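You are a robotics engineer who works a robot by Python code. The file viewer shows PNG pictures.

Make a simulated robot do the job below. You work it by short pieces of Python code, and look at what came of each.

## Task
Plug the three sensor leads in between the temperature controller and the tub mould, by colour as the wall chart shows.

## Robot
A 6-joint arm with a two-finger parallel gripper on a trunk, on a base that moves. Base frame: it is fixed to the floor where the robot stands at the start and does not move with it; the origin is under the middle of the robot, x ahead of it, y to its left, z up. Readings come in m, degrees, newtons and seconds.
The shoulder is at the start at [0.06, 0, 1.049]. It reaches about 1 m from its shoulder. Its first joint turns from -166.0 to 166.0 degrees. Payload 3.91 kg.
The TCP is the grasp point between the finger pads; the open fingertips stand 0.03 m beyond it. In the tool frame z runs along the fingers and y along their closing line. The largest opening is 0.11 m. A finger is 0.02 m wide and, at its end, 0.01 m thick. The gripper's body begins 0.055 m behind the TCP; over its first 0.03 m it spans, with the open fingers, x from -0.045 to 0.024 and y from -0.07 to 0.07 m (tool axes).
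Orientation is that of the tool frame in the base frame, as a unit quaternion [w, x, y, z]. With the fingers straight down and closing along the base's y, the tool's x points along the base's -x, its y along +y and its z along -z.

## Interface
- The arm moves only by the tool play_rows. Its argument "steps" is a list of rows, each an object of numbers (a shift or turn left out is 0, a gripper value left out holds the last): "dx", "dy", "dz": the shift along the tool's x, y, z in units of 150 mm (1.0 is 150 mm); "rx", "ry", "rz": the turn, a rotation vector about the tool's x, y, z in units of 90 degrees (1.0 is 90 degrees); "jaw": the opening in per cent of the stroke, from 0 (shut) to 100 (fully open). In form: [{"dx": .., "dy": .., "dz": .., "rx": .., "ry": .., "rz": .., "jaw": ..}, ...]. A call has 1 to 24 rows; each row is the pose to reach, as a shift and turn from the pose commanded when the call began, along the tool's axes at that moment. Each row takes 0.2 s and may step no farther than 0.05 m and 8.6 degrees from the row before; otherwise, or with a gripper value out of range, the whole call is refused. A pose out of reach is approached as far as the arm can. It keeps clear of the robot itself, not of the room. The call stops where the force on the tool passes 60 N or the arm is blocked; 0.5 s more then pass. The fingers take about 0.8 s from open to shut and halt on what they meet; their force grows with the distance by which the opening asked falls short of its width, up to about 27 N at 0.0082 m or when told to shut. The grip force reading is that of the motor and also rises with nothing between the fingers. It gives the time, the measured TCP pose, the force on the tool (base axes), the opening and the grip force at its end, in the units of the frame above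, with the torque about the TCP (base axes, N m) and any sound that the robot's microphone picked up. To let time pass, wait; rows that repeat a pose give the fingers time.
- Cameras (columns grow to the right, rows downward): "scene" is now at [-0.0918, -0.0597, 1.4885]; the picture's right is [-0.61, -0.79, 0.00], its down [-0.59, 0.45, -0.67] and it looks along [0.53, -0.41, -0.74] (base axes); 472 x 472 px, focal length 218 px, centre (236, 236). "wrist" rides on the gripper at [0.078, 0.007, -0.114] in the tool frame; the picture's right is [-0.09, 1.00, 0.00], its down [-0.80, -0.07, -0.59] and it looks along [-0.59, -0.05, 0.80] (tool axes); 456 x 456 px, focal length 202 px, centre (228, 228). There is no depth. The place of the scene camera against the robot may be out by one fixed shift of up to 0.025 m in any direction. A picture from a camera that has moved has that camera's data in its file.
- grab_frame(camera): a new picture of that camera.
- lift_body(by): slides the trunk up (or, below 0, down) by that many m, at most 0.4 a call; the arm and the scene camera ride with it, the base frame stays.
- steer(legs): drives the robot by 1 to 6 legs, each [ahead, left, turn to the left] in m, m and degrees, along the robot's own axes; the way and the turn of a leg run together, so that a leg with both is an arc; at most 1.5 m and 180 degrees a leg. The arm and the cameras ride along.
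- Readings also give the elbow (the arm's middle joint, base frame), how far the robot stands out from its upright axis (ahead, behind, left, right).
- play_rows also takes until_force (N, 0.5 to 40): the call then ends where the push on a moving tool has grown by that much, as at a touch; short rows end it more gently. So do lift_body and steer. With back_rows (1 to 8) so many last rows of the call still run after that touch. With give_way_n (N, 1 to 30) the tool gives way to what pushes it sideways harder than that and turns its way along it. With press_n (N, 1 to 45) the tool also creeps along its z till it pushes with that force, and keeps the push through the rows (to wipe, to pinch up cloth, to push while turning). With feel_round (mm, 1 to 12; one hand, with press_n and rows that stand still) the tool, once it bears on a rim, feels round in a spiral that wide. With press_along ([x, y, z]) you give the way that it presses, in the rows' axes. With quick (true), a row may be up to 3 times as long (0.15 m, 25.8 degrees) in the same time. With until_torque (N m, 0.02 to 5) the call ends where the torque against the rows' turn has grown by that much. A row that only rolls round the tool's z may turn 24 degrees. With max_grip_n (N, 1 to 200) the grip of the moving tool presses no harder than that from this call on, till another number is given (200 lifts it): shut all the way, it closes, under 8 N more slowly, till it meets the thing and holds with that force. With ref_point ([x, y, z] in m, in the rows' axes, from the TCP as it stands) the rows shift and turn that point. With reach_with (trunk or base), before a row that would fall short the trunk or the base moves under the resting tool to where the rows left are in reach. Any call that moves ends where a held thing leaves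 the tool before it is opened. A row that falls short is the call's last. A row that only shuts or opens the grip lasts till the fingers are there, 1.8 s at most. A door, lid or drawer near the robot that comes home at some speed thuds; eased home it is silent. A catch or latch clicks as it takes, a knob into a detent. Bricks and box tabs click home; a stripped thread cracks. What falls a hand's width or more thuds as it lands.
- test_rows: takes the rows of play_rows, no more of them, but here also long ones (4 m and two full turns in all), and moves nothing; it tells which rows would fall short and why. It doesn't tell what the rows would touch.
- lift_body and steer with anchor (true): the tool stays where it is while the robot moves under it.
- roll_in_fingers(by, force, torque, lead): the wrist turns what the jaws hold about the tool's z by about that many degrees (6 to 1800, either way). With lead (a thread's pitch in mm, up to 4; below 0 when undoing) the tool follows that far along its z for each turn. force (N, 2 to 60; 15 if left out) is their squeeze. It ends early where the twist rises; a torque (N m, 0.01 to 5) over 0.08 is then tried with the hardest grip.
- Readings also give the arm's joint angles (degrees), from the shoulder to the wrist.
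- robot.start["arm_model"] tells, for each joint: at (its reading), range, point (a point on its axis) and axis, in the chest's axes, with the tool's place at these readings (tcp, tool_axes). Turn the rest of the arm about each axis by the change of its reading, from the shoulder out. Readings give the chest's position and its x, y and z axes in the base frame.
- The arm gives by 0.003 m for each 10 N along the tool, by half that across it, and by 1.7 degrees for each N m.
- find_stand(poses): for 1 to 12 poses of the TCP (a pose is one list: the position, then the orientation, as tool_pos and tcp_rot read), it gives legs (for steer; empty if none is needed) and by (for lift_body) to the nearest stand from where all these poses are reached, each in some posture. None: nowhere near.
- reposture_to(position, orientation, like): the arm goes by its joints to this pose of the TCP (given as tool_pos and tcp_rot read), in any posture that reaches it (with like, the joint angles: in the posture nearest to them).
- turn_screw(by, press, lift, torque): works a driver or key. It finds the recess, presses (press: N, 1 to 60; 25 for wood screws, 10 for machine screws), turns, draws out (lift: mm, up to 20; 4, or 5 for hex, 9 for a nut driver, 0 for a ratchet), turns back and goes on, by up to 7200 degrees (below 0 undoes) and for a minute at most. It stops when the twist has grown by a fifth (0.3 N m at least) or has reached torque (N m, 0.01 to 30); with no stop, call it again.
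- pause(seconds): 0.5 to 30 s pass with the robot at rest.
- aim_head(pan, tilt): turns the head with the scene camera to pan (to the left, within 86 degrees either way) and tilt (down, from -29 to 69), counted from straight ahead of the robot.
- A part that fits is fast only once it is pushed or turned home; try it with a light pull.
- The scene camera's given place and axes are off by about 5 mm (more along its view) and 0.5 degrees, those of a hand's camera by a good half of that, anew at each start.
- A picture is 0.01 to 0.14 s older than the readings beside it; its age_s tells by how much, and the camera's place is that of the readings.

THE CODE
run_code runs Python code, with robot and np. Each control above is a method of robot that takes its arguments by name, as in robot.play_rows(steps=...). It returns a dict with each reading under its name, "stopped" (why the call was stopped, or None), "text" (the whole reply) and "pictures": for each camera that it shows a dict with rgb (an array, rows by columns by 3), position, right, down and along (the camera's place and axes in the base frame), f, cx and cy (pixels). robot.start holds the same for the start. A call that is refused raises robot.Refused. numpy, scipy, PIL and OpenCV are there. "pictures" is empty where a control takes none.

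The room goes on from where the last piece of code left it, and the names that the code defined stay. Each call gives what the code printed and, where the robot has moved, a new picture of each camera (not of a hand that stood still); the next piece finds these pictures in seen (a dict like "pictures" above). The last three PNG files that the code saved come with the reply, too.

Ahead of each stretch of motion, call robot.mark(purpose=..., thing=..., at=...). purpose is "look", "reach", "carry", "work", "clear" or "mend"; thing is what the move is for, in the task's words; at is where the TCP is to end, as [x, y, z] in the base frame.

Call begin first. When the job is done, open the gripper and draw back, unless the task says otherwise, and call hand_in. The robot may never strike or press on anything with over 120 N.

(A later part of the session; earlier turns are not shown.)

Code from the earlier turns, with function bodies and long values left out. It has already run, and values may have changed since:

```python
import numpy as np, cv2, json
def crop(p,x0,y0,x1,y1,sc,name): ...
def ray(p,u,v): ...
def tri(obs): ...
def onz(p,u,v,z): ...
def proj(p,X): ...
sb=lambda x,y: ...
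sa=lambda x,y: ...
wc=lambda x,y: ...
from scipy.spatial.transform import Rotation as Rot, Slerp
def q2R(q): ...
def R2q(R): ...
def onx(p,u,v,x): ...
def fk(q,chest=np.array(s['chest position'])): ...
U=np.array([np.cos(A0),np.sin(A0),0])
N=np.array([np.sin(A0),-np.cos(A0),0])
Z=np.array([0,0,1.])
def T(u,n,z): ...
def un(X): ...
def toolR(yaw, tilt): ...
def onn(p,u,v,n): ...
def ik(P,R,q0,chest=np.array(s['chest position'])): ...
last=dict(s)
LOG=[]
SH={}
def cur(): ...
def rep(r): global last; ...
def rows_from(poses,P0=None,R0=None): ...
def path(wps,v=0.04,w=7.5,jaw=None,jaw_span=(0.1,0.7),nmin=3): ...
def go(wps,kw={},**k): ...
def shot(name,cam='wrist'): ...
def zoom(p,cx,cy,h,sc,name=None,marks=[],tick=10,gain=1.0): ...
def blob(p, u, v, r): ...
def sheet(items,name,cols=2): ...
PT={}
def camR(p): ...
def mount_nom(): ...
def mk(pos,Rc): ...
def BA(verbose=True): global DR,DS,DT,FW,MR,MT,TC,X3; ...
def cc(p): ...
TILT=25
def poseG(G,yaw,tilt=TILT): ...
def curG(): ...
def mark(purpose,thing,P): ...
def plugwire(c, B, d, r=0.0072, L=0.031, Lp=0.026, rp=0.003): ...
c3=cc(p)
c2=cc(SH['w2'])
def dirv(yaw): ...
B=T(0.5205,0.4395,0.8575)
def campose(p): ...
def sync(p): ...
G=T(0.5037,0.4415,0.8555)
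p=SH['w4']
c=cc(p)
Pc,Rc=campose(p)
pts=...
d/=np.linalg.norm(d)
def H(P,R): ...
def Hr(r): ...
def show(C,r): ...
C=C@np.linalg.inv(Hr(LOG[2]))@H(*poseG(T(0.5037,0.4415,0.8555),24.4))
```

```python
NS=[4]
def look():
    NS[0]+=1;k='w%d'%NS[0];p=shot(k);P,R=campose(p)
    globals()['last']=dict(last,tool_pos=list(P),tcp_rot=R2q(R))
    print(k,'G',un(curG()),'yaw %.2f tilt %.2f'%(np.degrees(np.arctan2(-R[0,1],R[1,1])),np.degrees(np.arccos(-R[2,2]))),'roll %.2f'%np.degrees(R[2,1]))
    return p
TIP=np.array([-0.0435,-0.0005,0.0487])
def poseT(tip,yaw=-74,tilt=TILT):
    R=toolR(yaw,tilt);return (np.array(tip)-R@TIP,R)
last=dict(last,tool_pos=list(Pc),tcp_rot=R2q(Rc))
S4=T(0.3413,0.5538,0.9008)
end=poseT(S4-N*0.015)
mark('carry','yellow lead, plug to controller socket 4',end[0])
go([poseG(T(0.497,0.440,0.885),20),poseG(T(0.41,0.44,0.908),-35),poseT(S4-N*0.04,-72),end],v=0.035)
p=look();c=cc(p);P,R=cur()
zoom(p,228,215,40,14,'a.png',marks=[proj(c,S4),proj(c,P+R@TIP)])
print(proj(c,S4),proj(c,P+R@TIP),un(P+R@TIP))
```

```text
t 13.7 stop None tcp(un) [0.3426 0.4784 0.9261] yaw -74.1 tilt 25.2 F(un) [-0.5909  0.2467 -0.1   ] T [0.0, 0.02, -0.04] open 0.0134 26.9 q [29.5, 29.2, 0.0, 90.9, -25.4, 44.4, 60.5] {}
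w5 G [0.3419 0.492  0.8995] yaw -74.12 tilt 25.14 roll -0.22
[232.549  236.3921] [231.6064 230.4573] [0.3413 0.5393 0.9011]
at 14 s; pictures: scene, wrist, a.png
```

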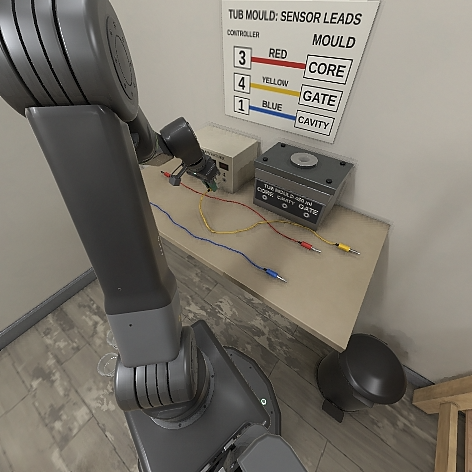

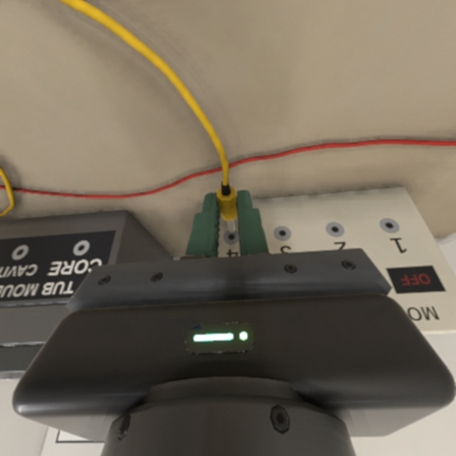

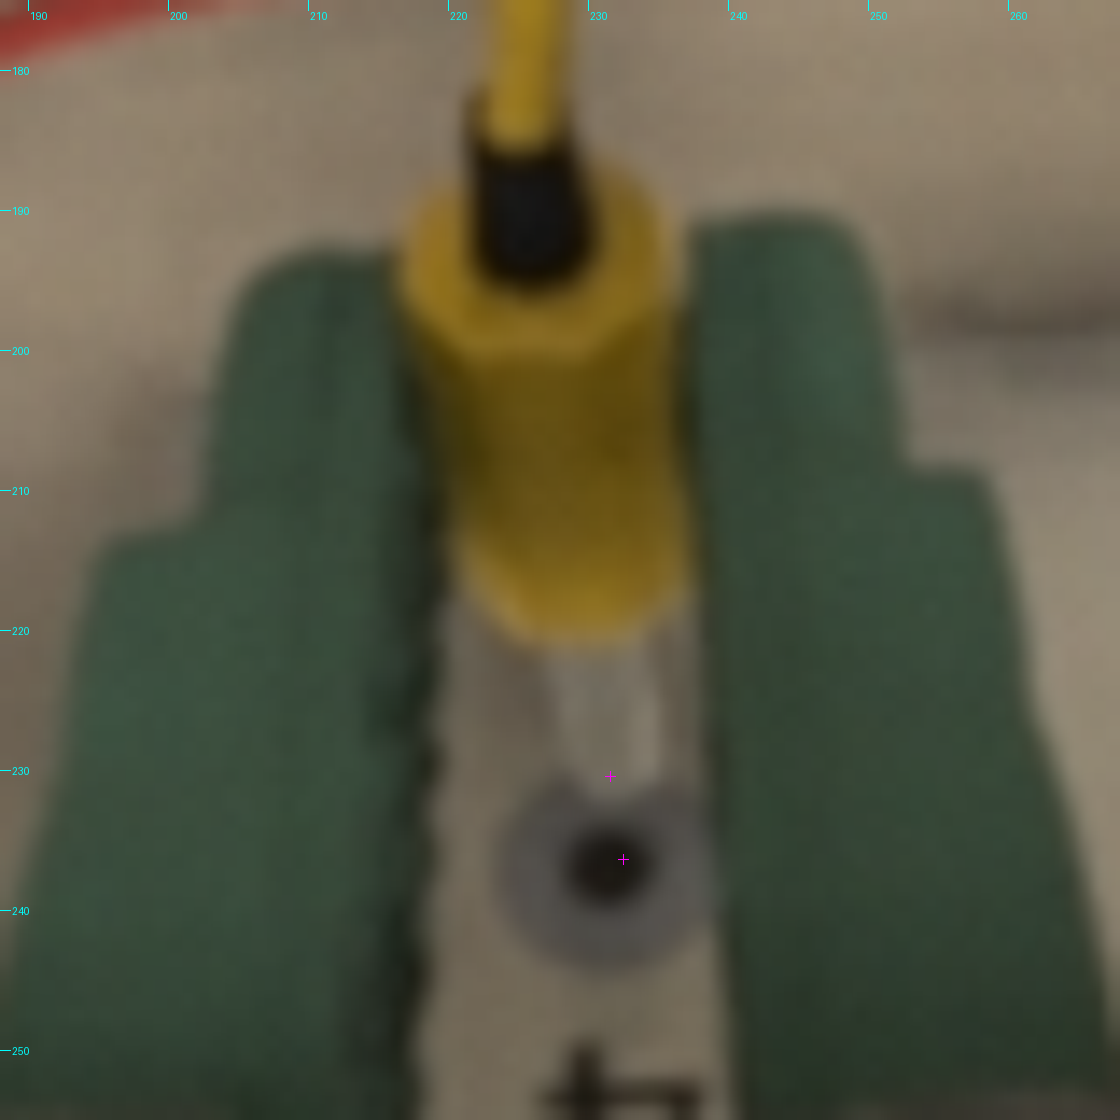

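```python
p=SH['w5']
for k,uv,r in [('s4',(231.4,236.7),4.5),('s3',(282.5,232.5),4.5),('s2',(335,229),4.5),('s1',(390,225),5)]:
    PT[k].append(('w5',*blob(p,*uv,r)))
print(PT['s4'])
PT['core']=[('w5',*blob(p,82,247.5,4.0))];PT['cav']=[('w5',*blob(p,20,252,4.5))]
print(PT['core'],PT['cav'])
BA()
sheet([zoom(p,60,250,50,7,marks=[PT['core'][0][1:],PT['cav'][0][1:]]),zoom(p,400,250,50,7)],'a.png')
c=DS['w5'];print('rays',un(onn(cc(p),*PT['s4'][-1][1:],X3['s4']@N)),un(onn(cc(p),*PT['core'][0][1:],0.56)))
```

```text
[('w0', np.float64(7.639108764018277), np.float64(206.06724618762246)), ('w5', np.float64(231.5205391527599), np.float64(236.92747111681638))]
[('w5', np.float64(81.33619047619047), np.float64(247.94838095238097))] [('w5', np.float64(20.227230053626553), np.float64(252.36695779576397))]
cost 12.0 mount nom [ 0.0781  0.0071 -0.1135] shift(tool) [ 0.0033  0.0007 -0.0021] rot [-0.2068 -0.2725  0.2771] finger [0.0095 0.0298 0.0011]
s1 [0.5042 0.5537 0.9011] [0.1 0.1 0.1 0.1 0. ]
s2 [0.4496 0.5538 0.9011] [0.1 0.1 0.1 0. ]
s3 [0.395  0.5539 0.9011] [0.1 0.  0.1]
s4 [0.3402 0.5543 0.9011] [0.1 0.1]
d1a [0.5244 0.5534 0.9451] [0.2 0.3 0.3 0.1]
d1b [0.5244 0.5534 0.9679] [0.3 0.1]
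d1c [0.4839 0.5538 0.9679] [0.5 0.1]
d1d [0.4839 0.5538 0.945 ] [0.5 0.1 0.1]
d2a [0.4701 0.5537 0.9451] [0.4 0.1]
d2b [0.4702 0.5537 0.968 ] [0.2 0.3]
cbl [0.539  0.5541 0.853 ] [0.4 0.3 0.2 0.1]
yLt [0.4802 0.4456 0.8581] [0.2 0.3 0.2]
yLr [0.4888 0.444  0.8573] [0.1 0.1]
rays [0.34   0.5543 0.9011] [0.1634 0.56   0.8988]
at 14 s; pictures: a.png
```

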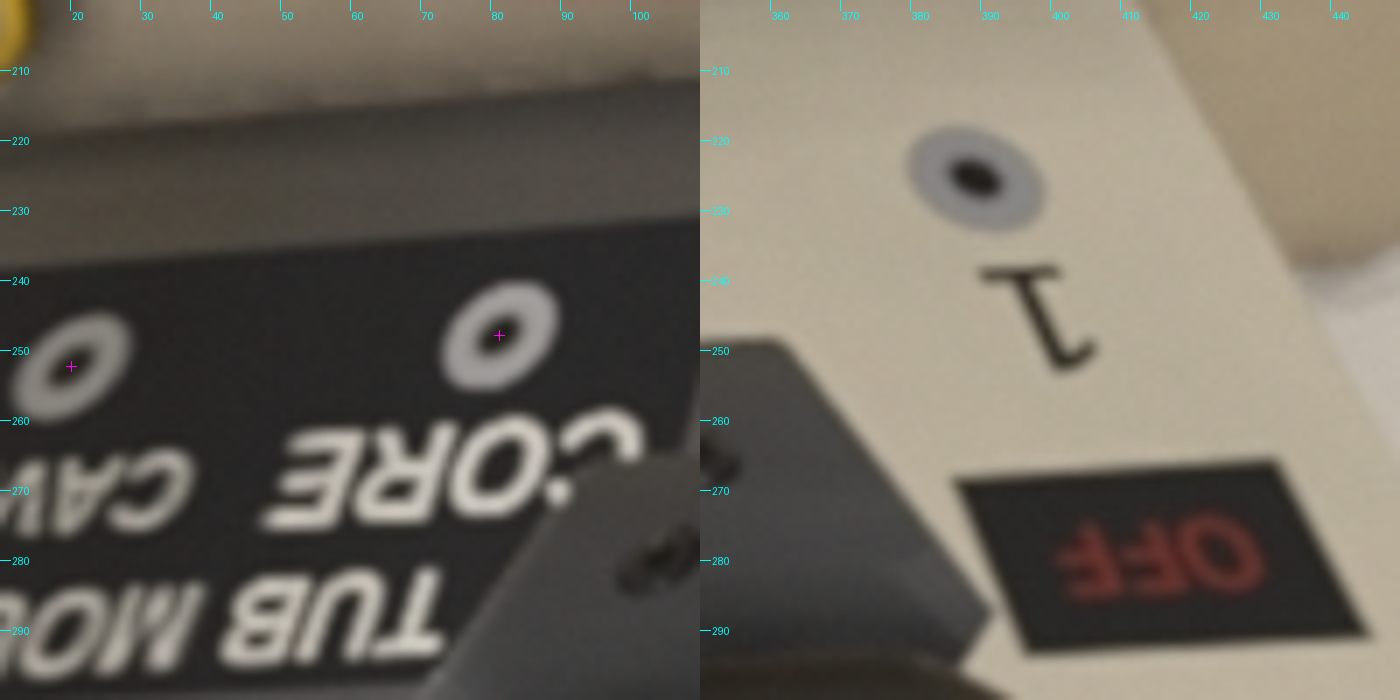

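```python
def tip_from(p,uv,z=None):
    c=cc(p);P,R=campose(p);X=onz(c,*uv,z);return R.T@(X-P)
TIP=tip_from(SH['w4'],(231.4,230.5),0.8575);print(TIP)
P,R=campose(SH['w5']);last=dict(last,tool_pos=list(P),tcp_rot=R2q(R));print(un(P+R@TIP))
S4=T(0.3400,0.5543,0.9011)
def insert(S,depth,uf,yaw=-74,tilt=TILT,step=0.004):
    P,R=cur();d=dirv(yaw);d0=(P+R@TIP-S)@d
    ps=[]
    if d0<-0.006:
        ps=path([poseT(S-d*0.004,yaw,tilt)],v=0.005,nmin=2);d0=-0.004
    n=int(np.ceil((depth-d0)/step))
    for t in np.linspace(d0,depth,n+1)[1:]: ps.append((*poseT(S+d*t,yaw,tilt),None))
    r=rep(robot.play_rows(steps=rows_from(ps),until_force=uf));print(r['text'].split('\n')[0:2],[l for l in r['text'].split('\n') if 'sound' in l or 'click' in l or 'hear' in l])
    p=look();P,R=cur();print('tip-socket (u,n,z) mm',un(P+R@TIP-S)*1000)
    return p
mark('work','yellow lead, plug into controller socket 4',poseT(S4+N*0.03)[0])
p=insert(S4,0.031,10)
zoom(p,228,215,40,14,'a.png')
print(last['text'])
```

```text
[-0.0427 -0.0006  0.0473]
[0.3411 0.5381 0.9017]
t 17.1 stop stopped in row 14: the force on the tool changed by as much as was asked; the commanded pose now lies on the row's line, as far along as the tool got tcp(un) [0.3404 0.5202 0.9239] yaw -74.1 tilt 24.7 F(un) [ 0.2474 -0.1371 -2.2   ] T [0.09, -0.02, 0.02] open 0.0134 27.1 q [33.1, 32.9, 0.0, 84.7, -22.4, 45.2, 54.5] {}
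['time_s: 17.1', 'tool_pos: [0.4706, -0.4062, 0.9239]'] []
w6 G [0.3403 0.5329 0.898 ] yaw -74.02 tilt 24.75 roll 0.27
tip-socket (u,n,z) mm [-0.3264 24.5923 -0.9689]
time_s: 17.1
tool_pos: [0.4706, -0.4062, 0.9239]
tcp_rot: [0.173, 0.589, 0.779, -0.126]
force: [0.2, 0.2, -2.2]
ft_torque: [0.09, -0.02, 0.02]
opening: 0.0134
finger_force: 27.1
joint angles: [33.1, 32.9, 0.0, 84.7, -22.4, 45.2, 54.5]
elbow: [0.2229, -0.1064, 1.3026]
joints allow a turn about the tool's z of: [110.0, -220.0]
trunk travel left (down, up): [-0.327, 0.213]
robot x, y, heading: [0.001, 0.0007, 0.1]
stands out: [0.525, 0.28, 0.28, 0.431]
chest position: [0.0008, -0.0014, 0.9122]
chest axes: [[1.0, -0.0004, -0.001], [0.0004, 1.0, 0.0011], [0.001, -0.0011, 1.0]]
head pan, tilt: [-37.5, 47.6]
stopped in row 14: the force on the tool changed by as much as was asked; the commanded pose now lies on the row's line, as far along as the tool got
at 17 s; pictures: scene, wrist, a.png
```

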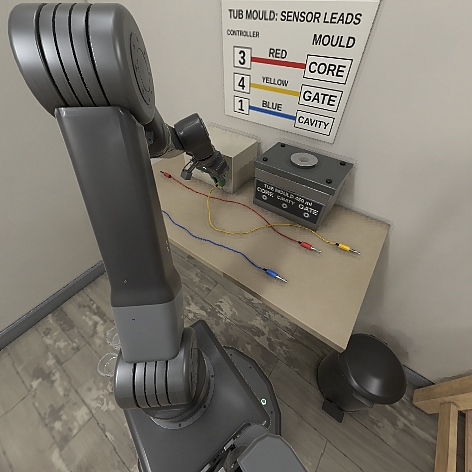

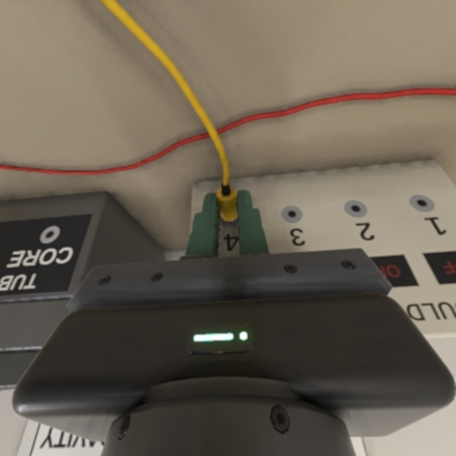

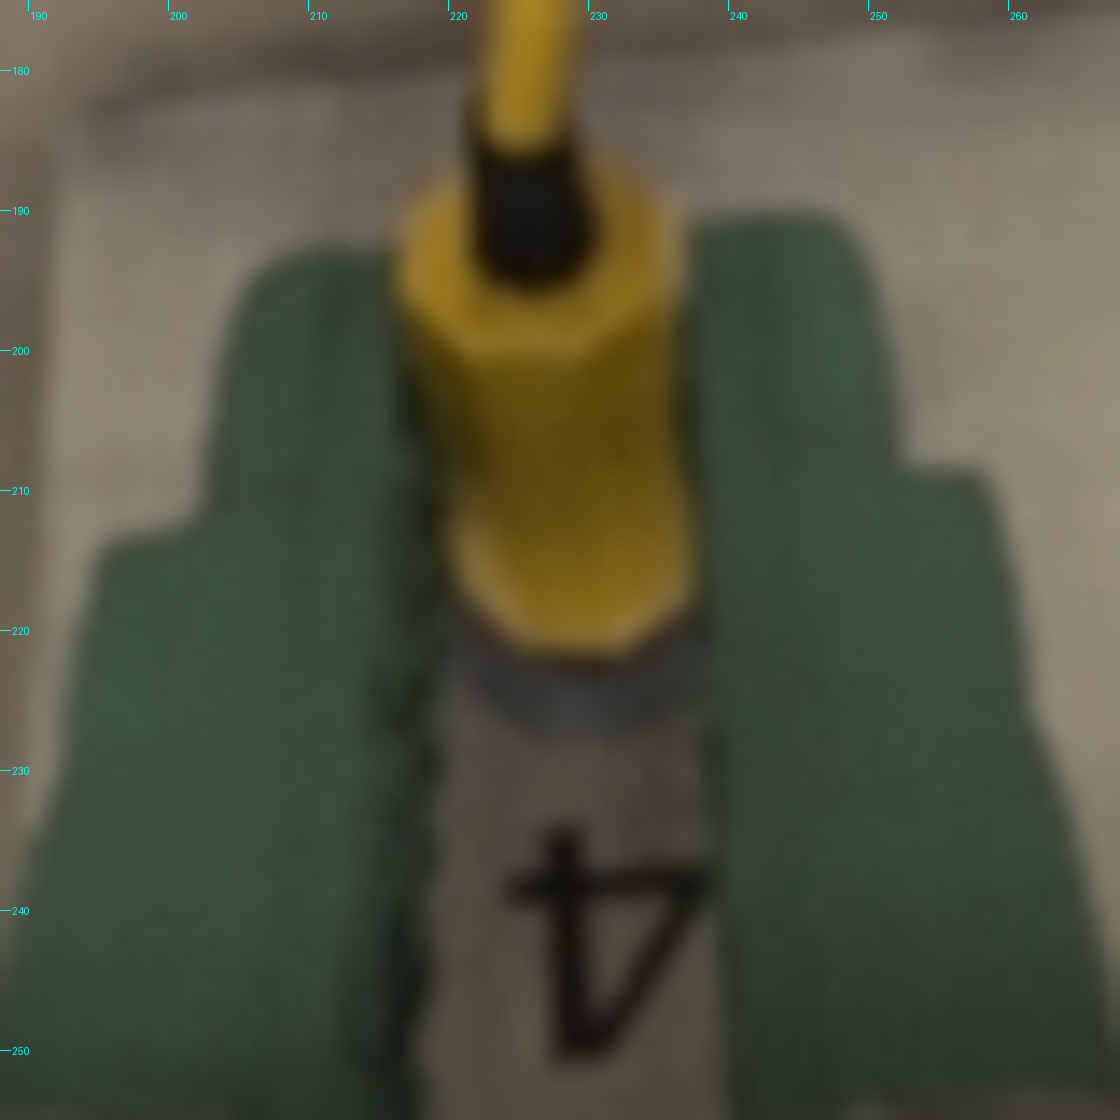

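```python
def shift(vecs,jaws=None,**kw):
    P,R=cur();ps=[(P+v,R,None if jaws is None else jaws[i]) for i,v in enumerate(vecs)]
    r=rep(robot.play_rows(steps=rows_from(ps),**kw))
    std=('time_s','tool_pos','tcp_rot','force','ft_torque','opening','finger_force','joint','elbow','trunk','robot x','stands','chest','head')
    print([l for l in r['text'].split('\n') if not l.startswith(std)])
    return r
shift([N*0.002*i-Z*0.0003 for i in range(1,8)],until_force=25)
p=look();P,R=cur();print('tip-socket',un(P+R@TIP-S4)*1000)
zoom(p,228,215,40,14,'a.png')
```

```text
t 18.9 stop None tcp(un) [0.3409 0.53   0.924 ] yaw -74.1 tilt 24.1 F(un) [  1.2735 -10.2459  -2.4   ] T [0.27, 0.07, 0.05] open 0.0134 27.1 q [34.0, 34.1, 0.0, 82.4, -21.1, 46.4, 52.5] {}
['heard: snap']
w7 G [0.3418 0.5421 0.8974] yaw -74.15 tilt 24.11 roll 0.21
tip-socket [ 0.9971 33.8074 -2.0203]
at 19 s; pictures: scene, wrist, a.png
```

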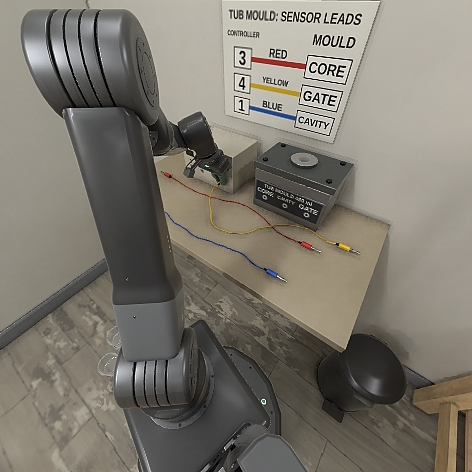

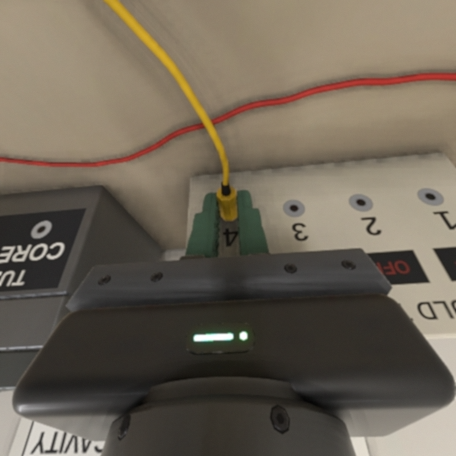

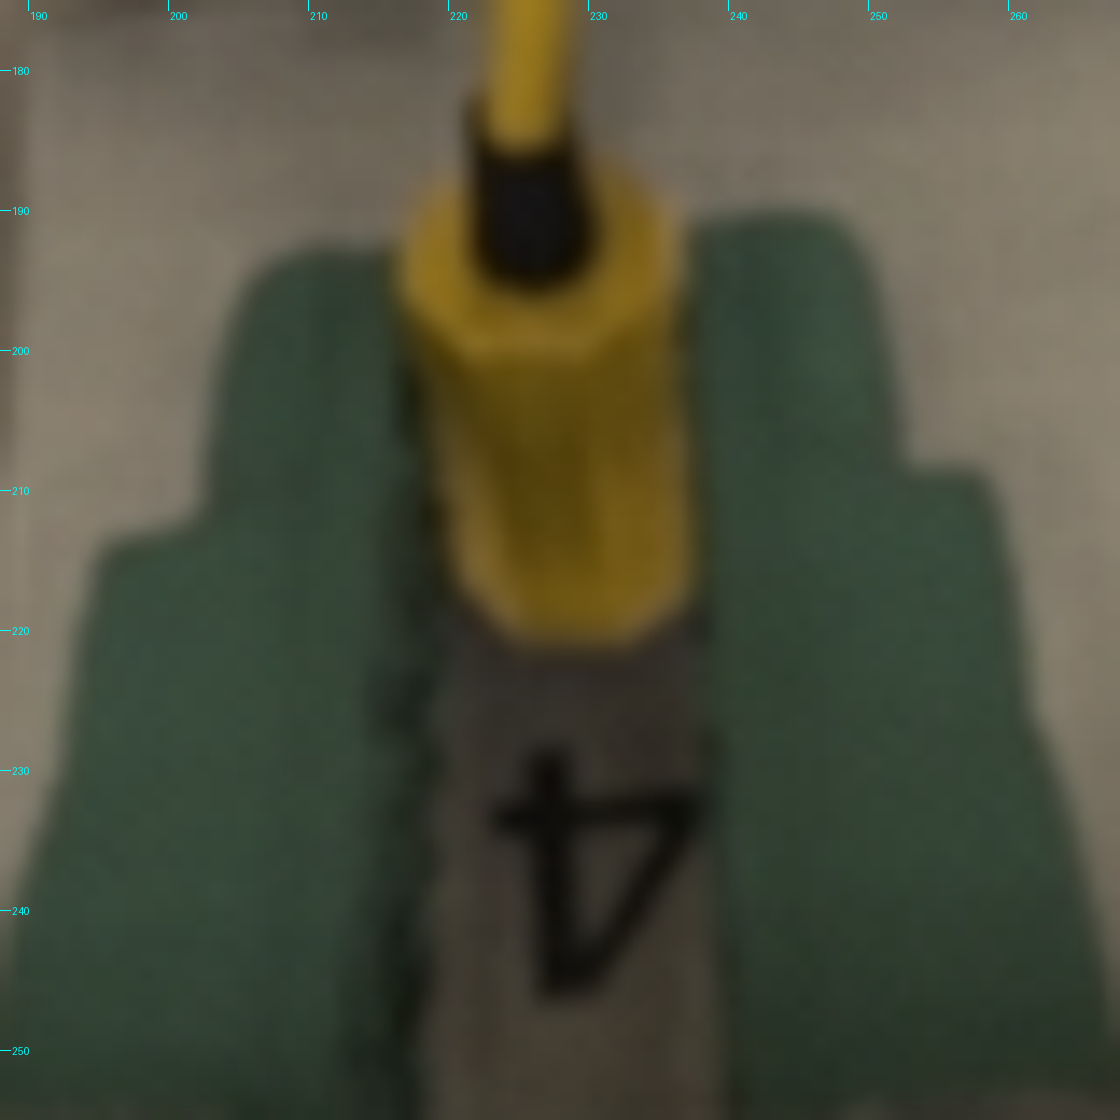

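```python
for w in ['w5','w6','w7']:
    p=SH[w];c=cc(p)
    for k in ['s1','s2','s3']:
        uv=proj(c,X3[k]);b=blob(p,*uv,5.5);print(w,k,uv,np.array(b)-uv,un(onz(c,*b,X3[k][2])-X3[k])*1000)
PT['core']+=[('w6',*blob(SH['w6'],50,234.5,4.5)),('w7',*blob(SH['w7'],42,229.5,4.5))];print(PT['core'])
print(un(tri([(cc(SH[a]),u,v) for a,u,v in PT['core']])[0]))
zoom(SH['w7'],228,215,40,14,'a.png',gain=2.2)
zoom(seen['scene'],225,185,45,12,'b.png')
```

```text
w5 s1 [389.7598 225.4288] [-0.356   0.0972] [-0.2524  0.1703  0.    ]
w5 s2 [335.3973 229.3712] [-0.322   0.0861] [-0.2732  0.1525  0.    ]
w5 s3 [282.8161 233.1685] [-0.3932  0.1434] [-0.3734  0.2833  0.    ]
w6 s1 [420.5619 202.5784] [1.2943 0.5381] [1.8207 1.0622 0.    ]
w6 s2 [354.8559 208.1364] [0.9092 0.5406] [1.2375 1.0326 0.    ]
w6 s3 [291.4953 213.4762] [0.4487 0.6122] [0.6014 1.1091 0.    ]
w7 s1 [428.0932 196.6542] [2.36   0.0227] [2.0666 0.3273 0.    ]
w7 s2 [358.7248 202.6465] [ 2.1961 -0.1173] [1.8121 0.1031 0.    ]
w7 s3 [292.0624 208.3842] [ 1.9578 -0.1791] [ 1.6295 -0.0202  0.    ]
[('w5', np.float64(81.33619047619047), np.float64(247.94838095238097)), ('w6', np.float64(49.85187443110346), np.float64(234.57621342463045)), ('w7', np.float64(41.303322081778596), np.float64(229.562354373926))]
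[0.1688 0.5543 0.9015]
at 19 s; pictures: a.png, b.png
```

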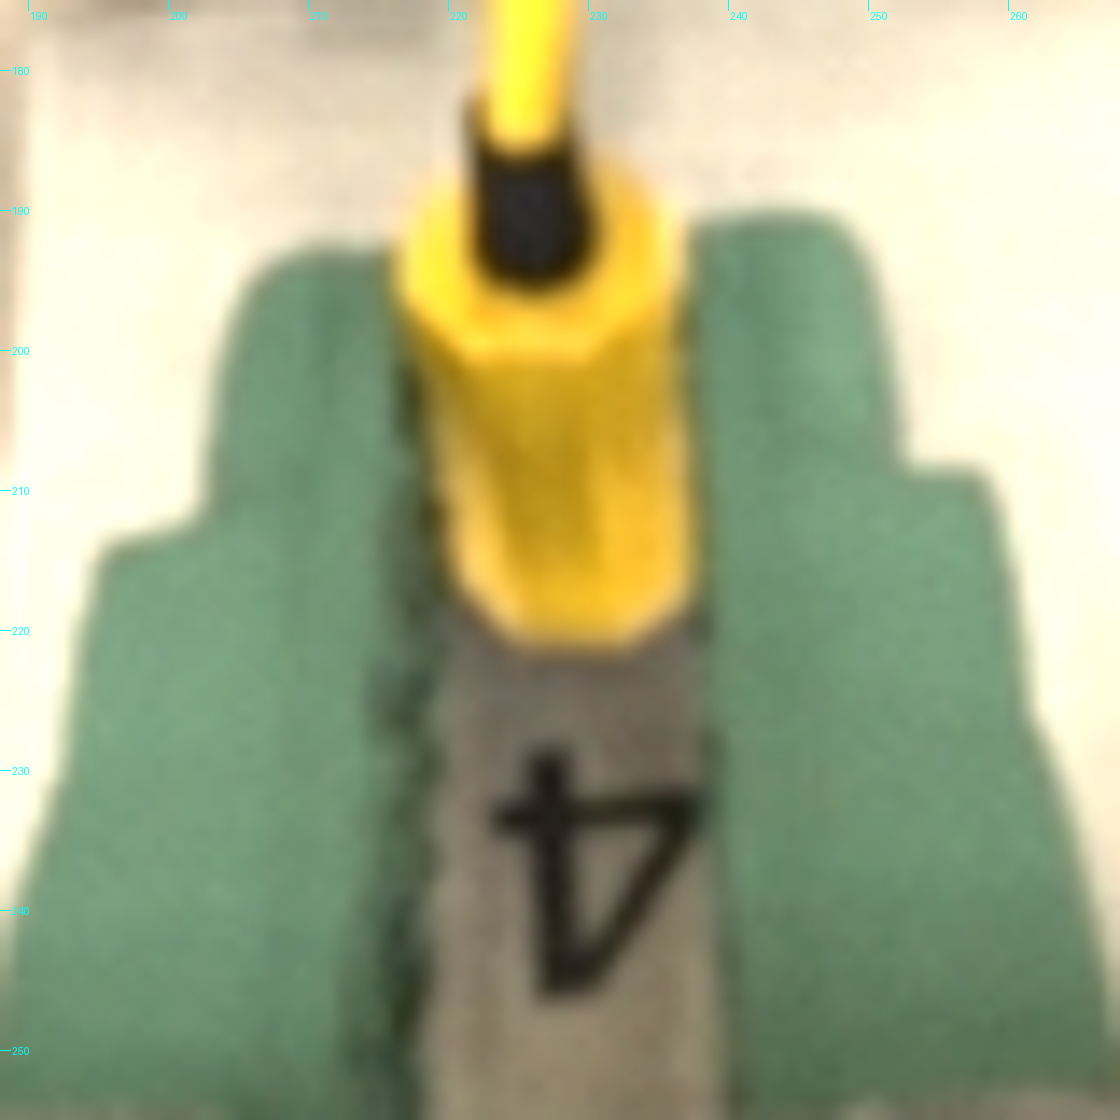

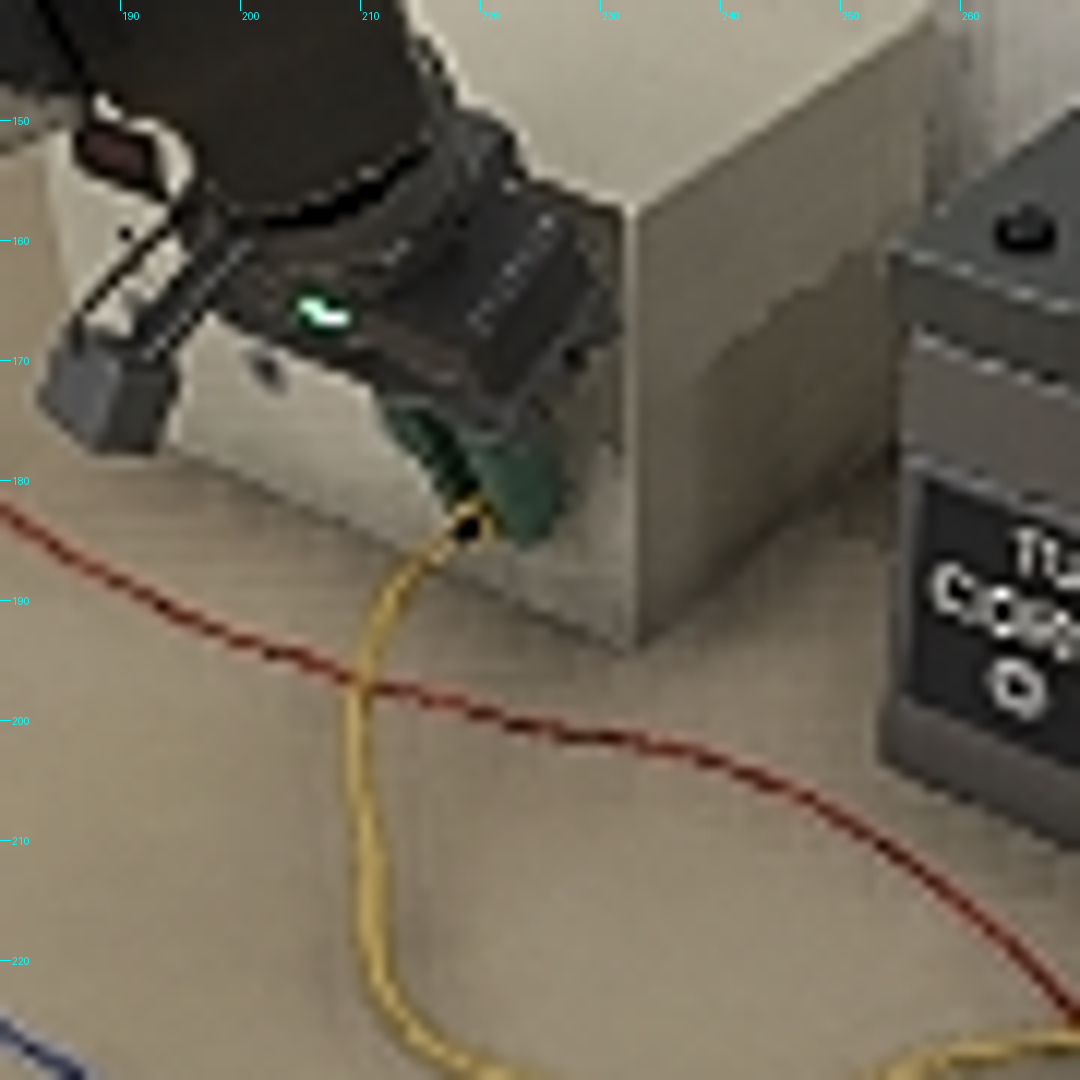

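```python
mark('work','yellow lead, light pull at socket 4',cur()[0]-N*0.002)
shift([-N*d for d in (0.002,0.004,0.005,0.006,0.006,0.006)],until_force=16)
p=look();P,R=cur();print('tip-socket',un(P+R@TIP-S4)*1000)
c=cc(p)
for k in ['s1','s2','s3']:
    uv=proj(c,X3[k]);b=blob(p,*uv,5.5);print(k,b)
print([blob(SH['w7'],*proj(cc(SH['w7']),X3[k]),5.5) for k in['s1','s2','s3']])
sheet([zoom(SH['w7'],228,215,35,10,gain=2),zoom(p,228,215,35,10,gain=2)],'a.png')
```

```text
t 20.3 stop None tcp(un) [0.3408 0.5297 0.9235] yaw -74.1 tilt 24.9 F(un) [ 1.078   7.4872 -3.7   ] T [-0.01, 0.02, 0.0] open 0.0134 26.9 q [33.7, 33.7, 0.0, 83.4, -22.2, 45.4, 53.7] {}
['mean force: [2.72, -5.28, -3.39]']
w8 G [0.3404 0.5425 0.8961] yaw -74.11 tilt 24.83 roll 0.33
tip-socket [-0.3016 34.1431 -2.7174]
s1 (np.float64(430.3509410511364), np.float64(196.59126420454544))
s2 (np.float64(360.9382051282051), np.float64(202.52457875457876))
s3 (np.float64(294.0153275958335), np.float64(208.30142859893334))
[(np.float64(430.4532105485468), np.float64(196.67689297640206)), (np.float64(360.9209050149125), np.float64(202.52923225819194)), (np.float64(294.02014806543), np.float64(208.20517608619224))]
at 20 s; pictures: scene, wrist, a.png
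```

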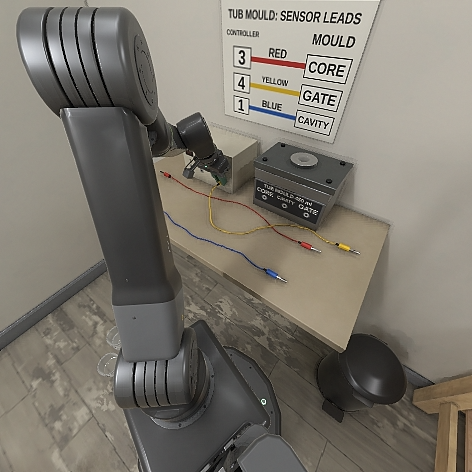

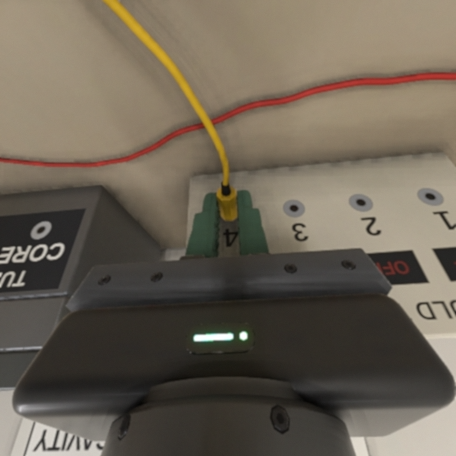

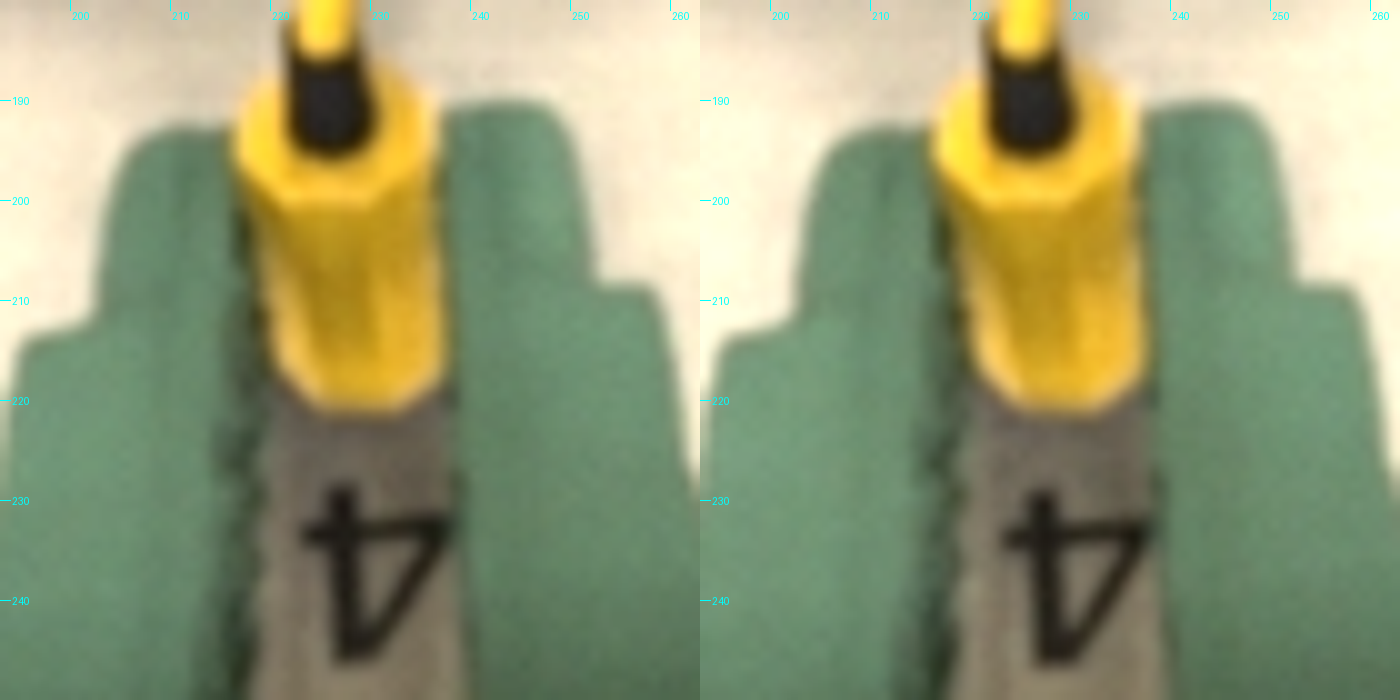

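```python
sheet([zoom(SH['w2'],182,198,20,16,tick=5),zoom(SH['w4'],178,245,20,16,tick=5),zoom(SH['w2'],284,208,20,16,tick=5),zoom(SH['w3'],303,240,20,16,tick=5)],'a.png')
shot('s3','scene')
sheet([zoom(SH['s2'],170,180,30,10),zoom(SH['s3'],170,180,30,10)],'b.png')
zoom(SH['s3'],270,225,100,6,'c.png')
```

```text
at 20 s; pictures: a.png, b.png, c.png
```

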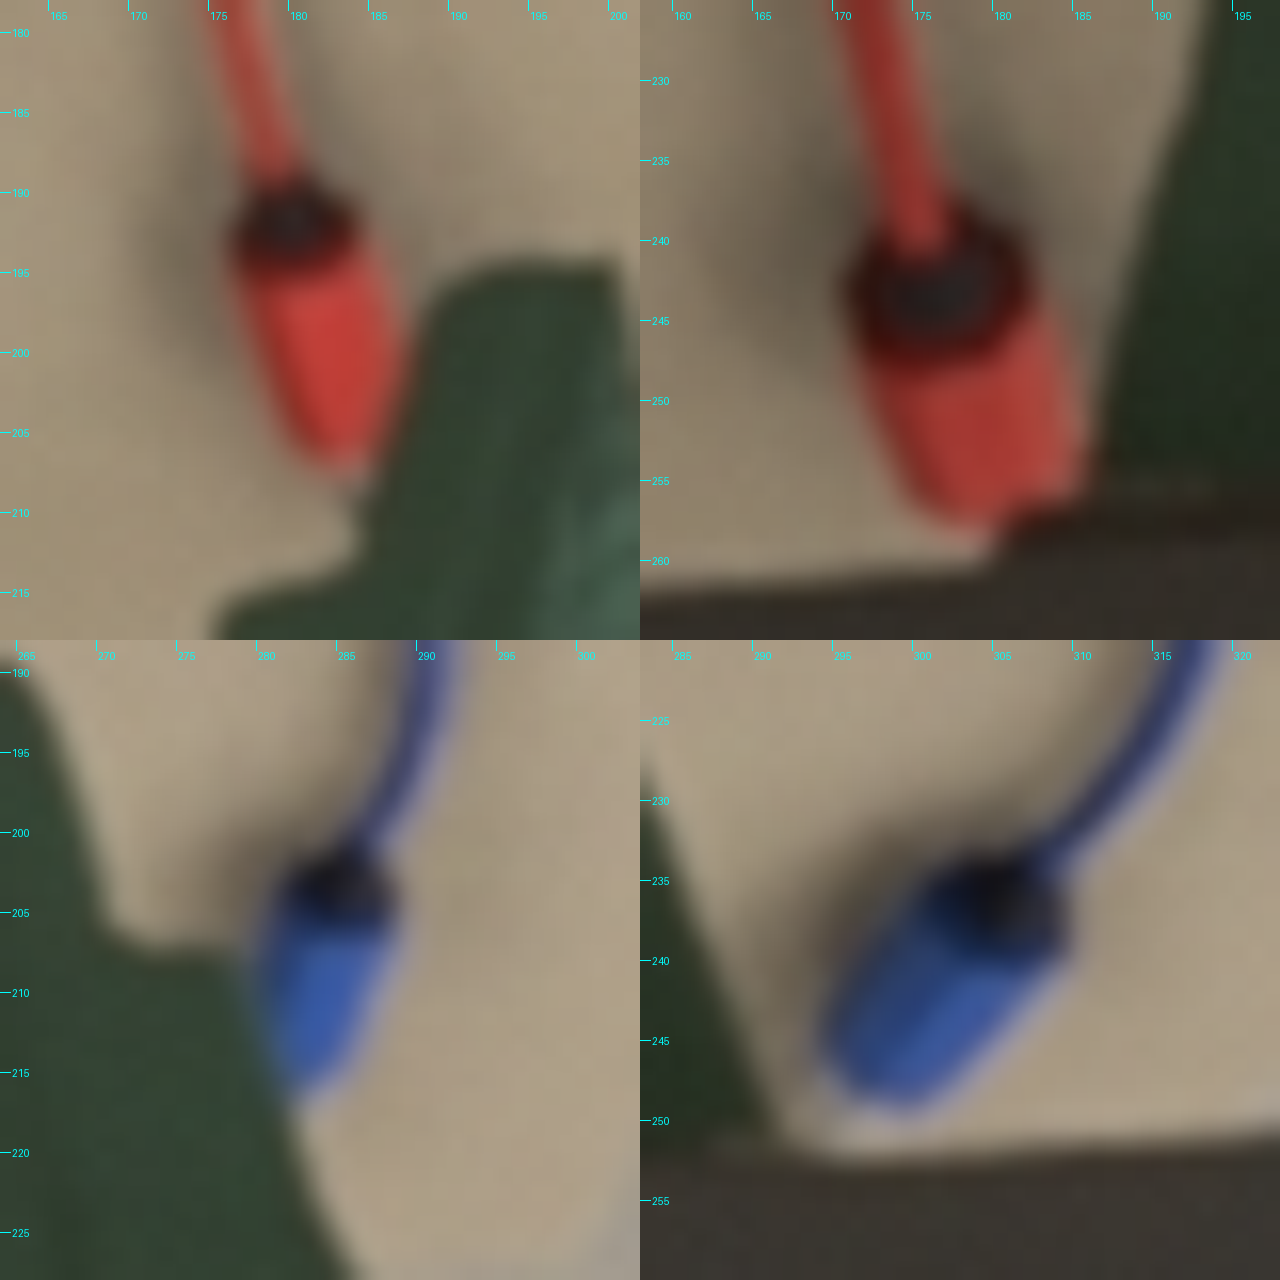

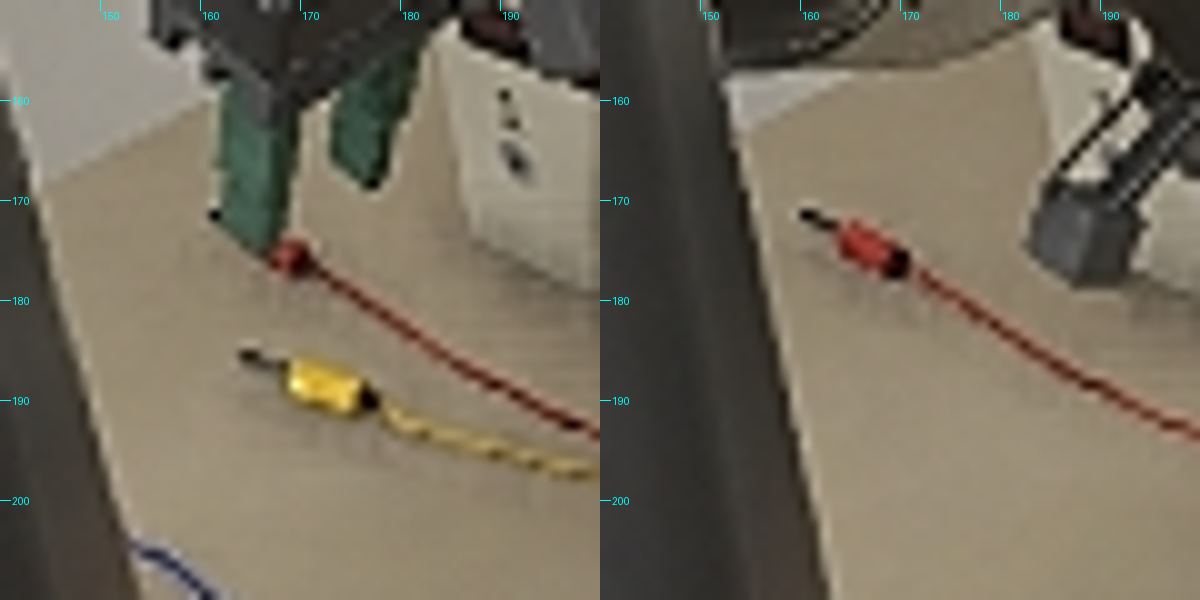

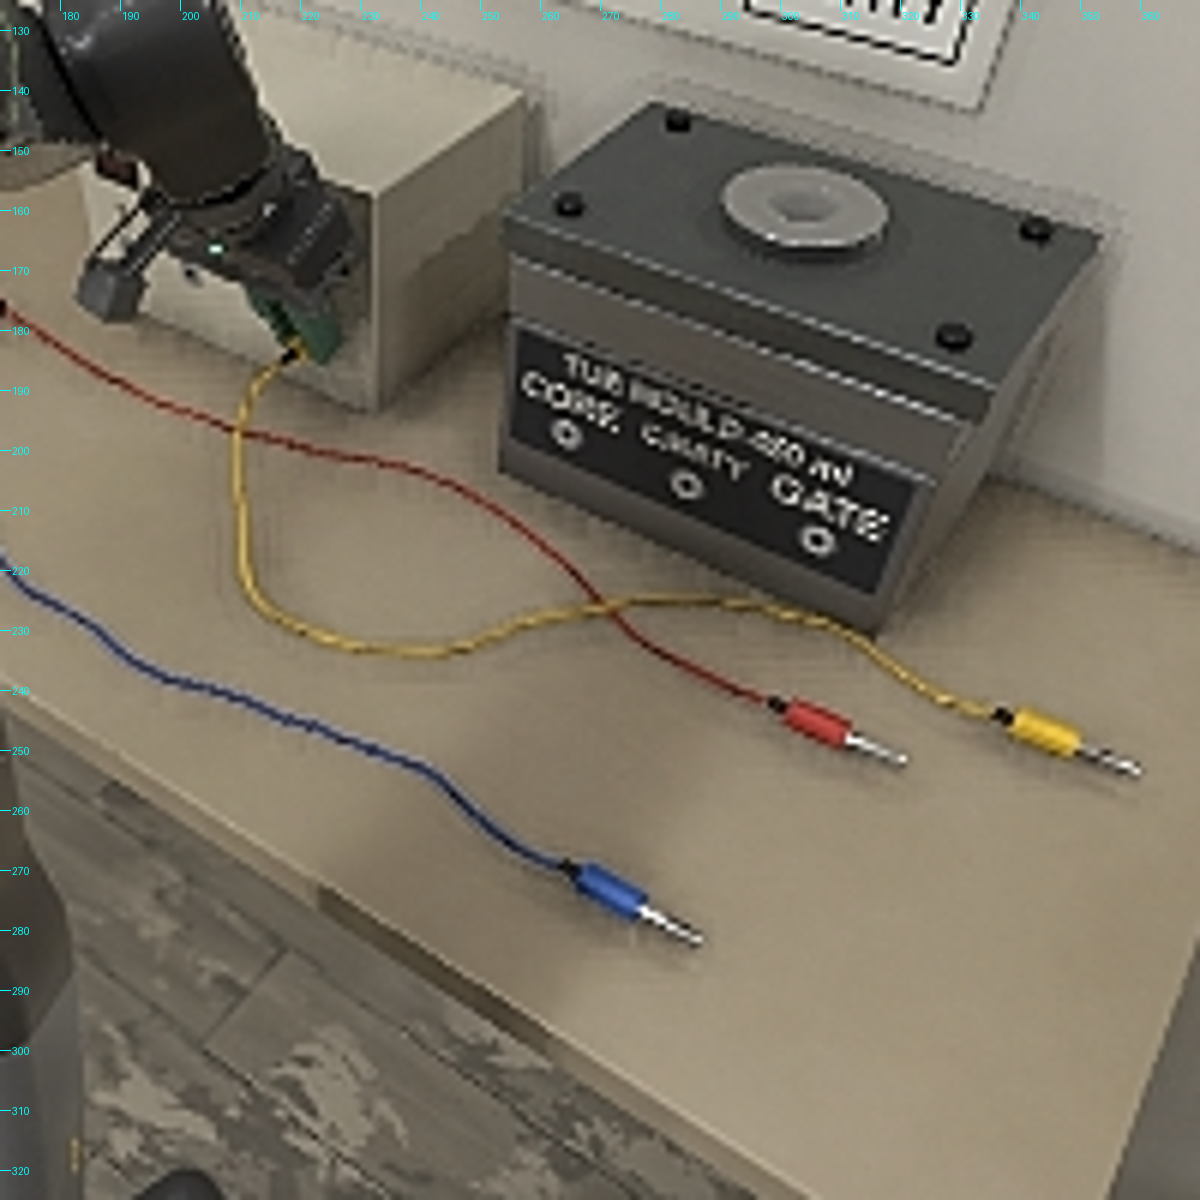

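```python
ZP=0.8573
def plug_from(p,rear,front,z=ZP,c=None):
    c=c or cc(p);a=onz(c,*rear,z);b=onz(c,*front,z);d=b-a
    print('rear',un(a),'front',un(b),'len %.4f yaw %.1f'%(np.linalg.norm(d),np.degrees(np.arctan2(d[1],d[0]))));return a,d/np.linalg.norm(d)
plug_from(SH['w2'],(180.5,193),(183.5,204.3));plug_from(SH['w4'],(176.8,243.5),(180,253.5))
plug_from(SH['w2'],(285,204),(282.2,213.7));plug_from(SH['w3'],(304.8,237.7),(298.8,245.7))
def handpts(o):
    g=lambda xs,ys,zs:np.array(np.meshgrid(xs,ys,zs)).reshape(3,-1).T
    L=np.linspace
    f=g([-.01,.01],[-o/2-.01,-o/2,o/2,o/2+.01],L(.005,.03,4));f2=g([-.011,.011],[-o/2-.02,o/2+.02],L(-.055,.005,6))
    b=g(L(-.045,.026,8),L(-.058,.058,13),L(-.11,-.055,6))
    cy=np.array([[.042*np.cos(t),.042*np.sin(t),z] for t in L(0,6.28,16) for z in L(-.26,-.11,10)])
    cam=g(L(.06,.11,4),L(-.02,.034,4),L(-.15,-.095,4))
    return dict(fing=np.vstack([f,f2]),body=b,cyl=cy,cam=cam)
BOX=dict(ctrl=([.304,.554,.8],[.540,.75,.999]),mould=([-.034,.549,.8],[.219,.75,1.018]),table=([-.25,.26,.8],[.75,.76,.850]))
def clear(poses,o=0.036):
    best={}
    hp=handpts(o)
    for i,ps in enumerate(poses):
        P,R=ps[:2]
        for hn,h in hp.items():
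            W=h@R.T+P;W=np.c_[W@U,W@N,W[:,2]]
            for bn,(lo,hi) in BOX.items():
                e=np.maximum(np.array(lo)-W,W-np.array(hi));d=np.where((e>0).any(1),np.linalg.norm(np.maximum(e,0),axis=1),e.max(1)).min()
                if d<best.get((hn,bn),(0.04,))[0]: best[(hn,bn)]=(round(float(d),4),i)
    return best
for yaw in (16,10,5,0):
    print(yaw,clear([poseG(T(0.592,0.497,0.8555),yaw)]))
```

```text
rear [0.5799 0.4957 0.8573] front [0.6101 0.4974 0.8573] len 0.0302 yaw 12.7
rear [0.581  0.4946 0.8573] front [0.6117 0.4954 0.8573] len 0.0307 yaw 14.5
rear [0.6222 0.3243 0.8573] front [0.6537 0.3222 0.8573] len 0.0316 yaw 19.8
rear [0.6254 0.3223 0.8573] front [0.6538 0.3206 0.8573] len 0.0285 yaw 19.4
16 {('fing', 'ctrl'): (0.02, 0), ('fing', 'table'): (0.0013, 0), ('body', 'ctrl'): (-0.001, 0), ('cyl', 'ctrl'): (0.0152, 0), ('cam', 'ctrl'): (0.037, 0)}
10 {('fing', 'ctrl'): (0.0241, 0), ('fing', 'table'): (0.0013, 0), ('body', 'ctrl'): (0.0041, 0), ('cyl', 'ctrl'): (0.0212, 0)}
5 {('fing', 'ctrl'): (0.0279, 0), ('fing', 'table'): (0.0013, 0), ('body', 'ctrl'): (0.0079, 0), ('cyl', 'ctrl'): (0.0265, 0)}
0 {('fing', 'ctrl'): (0.0312, 0), ('fing', 'table'): (0.0013, 0), ('body', 'ctrl'): (0.0113, 0), ('cyl', 'ctrl'): (0.032, 0)}
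at 20 s; pictures: none, as the robot has not moved
```

```python
def look():
    # picture, with the pose taken as the mean of the tool reading and the camera's data
    NS[0]+=1;k='w%d'%NS[0];p=shot(k);P1,R1=campose(p);P2,R2=np.array(LOG[-1]['tool_pos']),q2R(LOG[-1]['tcp_rot'])
    P=(P1+P2)/2;R=Rot.from_matrix(np.array([R1,R2])).mean().as_matrix()
    p['P'],p['R']=P2,R2;p['Pm'],p['Rm']=P,R
    globals()['last']=dict(last,tool_pos=list(P),tcp_rot=R2q(R))
    print(k,'G',un(curG()),'yaw %.2f tilt %.2f'%(np.degrees(np.arctan2(-R[0,1],R[1,1])),np.degrees(np.arccos(-R[2,2]))),'roll %.2f'%np.degrees(R[2,1]),'diff',un(P1-P2)*1000)
    return p
def cm(p):
    P,R=p['Pm'],p['Rm'];return dict(mk(P+R@TC['position'],R@np.c_[TC['right'],TC['down'],TC['along']]),rgb=p['rgb'])
def release(thing,o=0.034,up=0.035,back=0.022):
    P,R=cur();d=-R[:,0].copy();d[2]=0;d/=np.linalg.norm(d)
    E=P+Z*up-d*back
    mark('clear',thing,E)
    return E,R
Gr=T(0.5948,0.4958,0.8555)
E,R=release('yellow lead')
ps=path([(E,R),poseG(T(0.46,0.462,0.94),-35),poseG(Gr+T(-0.012,-0.004,0.05),0),poseG(Gr+Z*0.028,2)],v=0.04)
print(len(ps),clear(ps))
P,R=cur()
rep(robot.play_rows(steps=rows_from([(P+N*0.0015,R,0.036)])+rows_from([(P+N*0.0015,R,0.036)])))
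mark('reach','red lead, controller-end plug',ps[-1][0])
last=dict(last,tool_pos=list(P-N*0.001),tcp_rot=R2q(R))
rep(robot.play_rows(steps=rows_from(ps)))
p=look()
zoom(p,225,185,40,14,'a.png')
```

```text
14 {('fing', 'ctrl'): (0.0109, 0), ('body', 'ctrl'): (0.0119, 13), ('fing', 'table'): (0.0293, 13), ('cyl', 'ctrl'): (0.0337, 13)}
t 21.1 stop None tcp(un) [0.3411 0.5297 0.925 ] yaw -74.0 tilt 24.8 F(un) [ 0.2615 -0.5492  0.4   ] T [0.0, 0.0, -0.03] open 0.0357 0.1 q [33.8, 33.7, 0.0, 83.3, -22.0, 45.6, 53.4] {}
t 24.4 stop None tcp(un) [0.5829 0.493  0.9114] yaw 1.9 tilt 25.1 F(un) [-0.3576  0.5216  0.6   ] T [-0.02, -0.02, 0.0] open 0.0357 0.1 q [24.1, 48.5, 0.0, 53.2, 12.9, 56.2, -31.1] {}
w9 G [0.595  0.4961 0.884 ] yaw 1.89 tilt 25.01 roll 0.12 diff [-0.5113  0.1384 -0.4391]
at 24 s; pictures: scene, wrist, a.png
```

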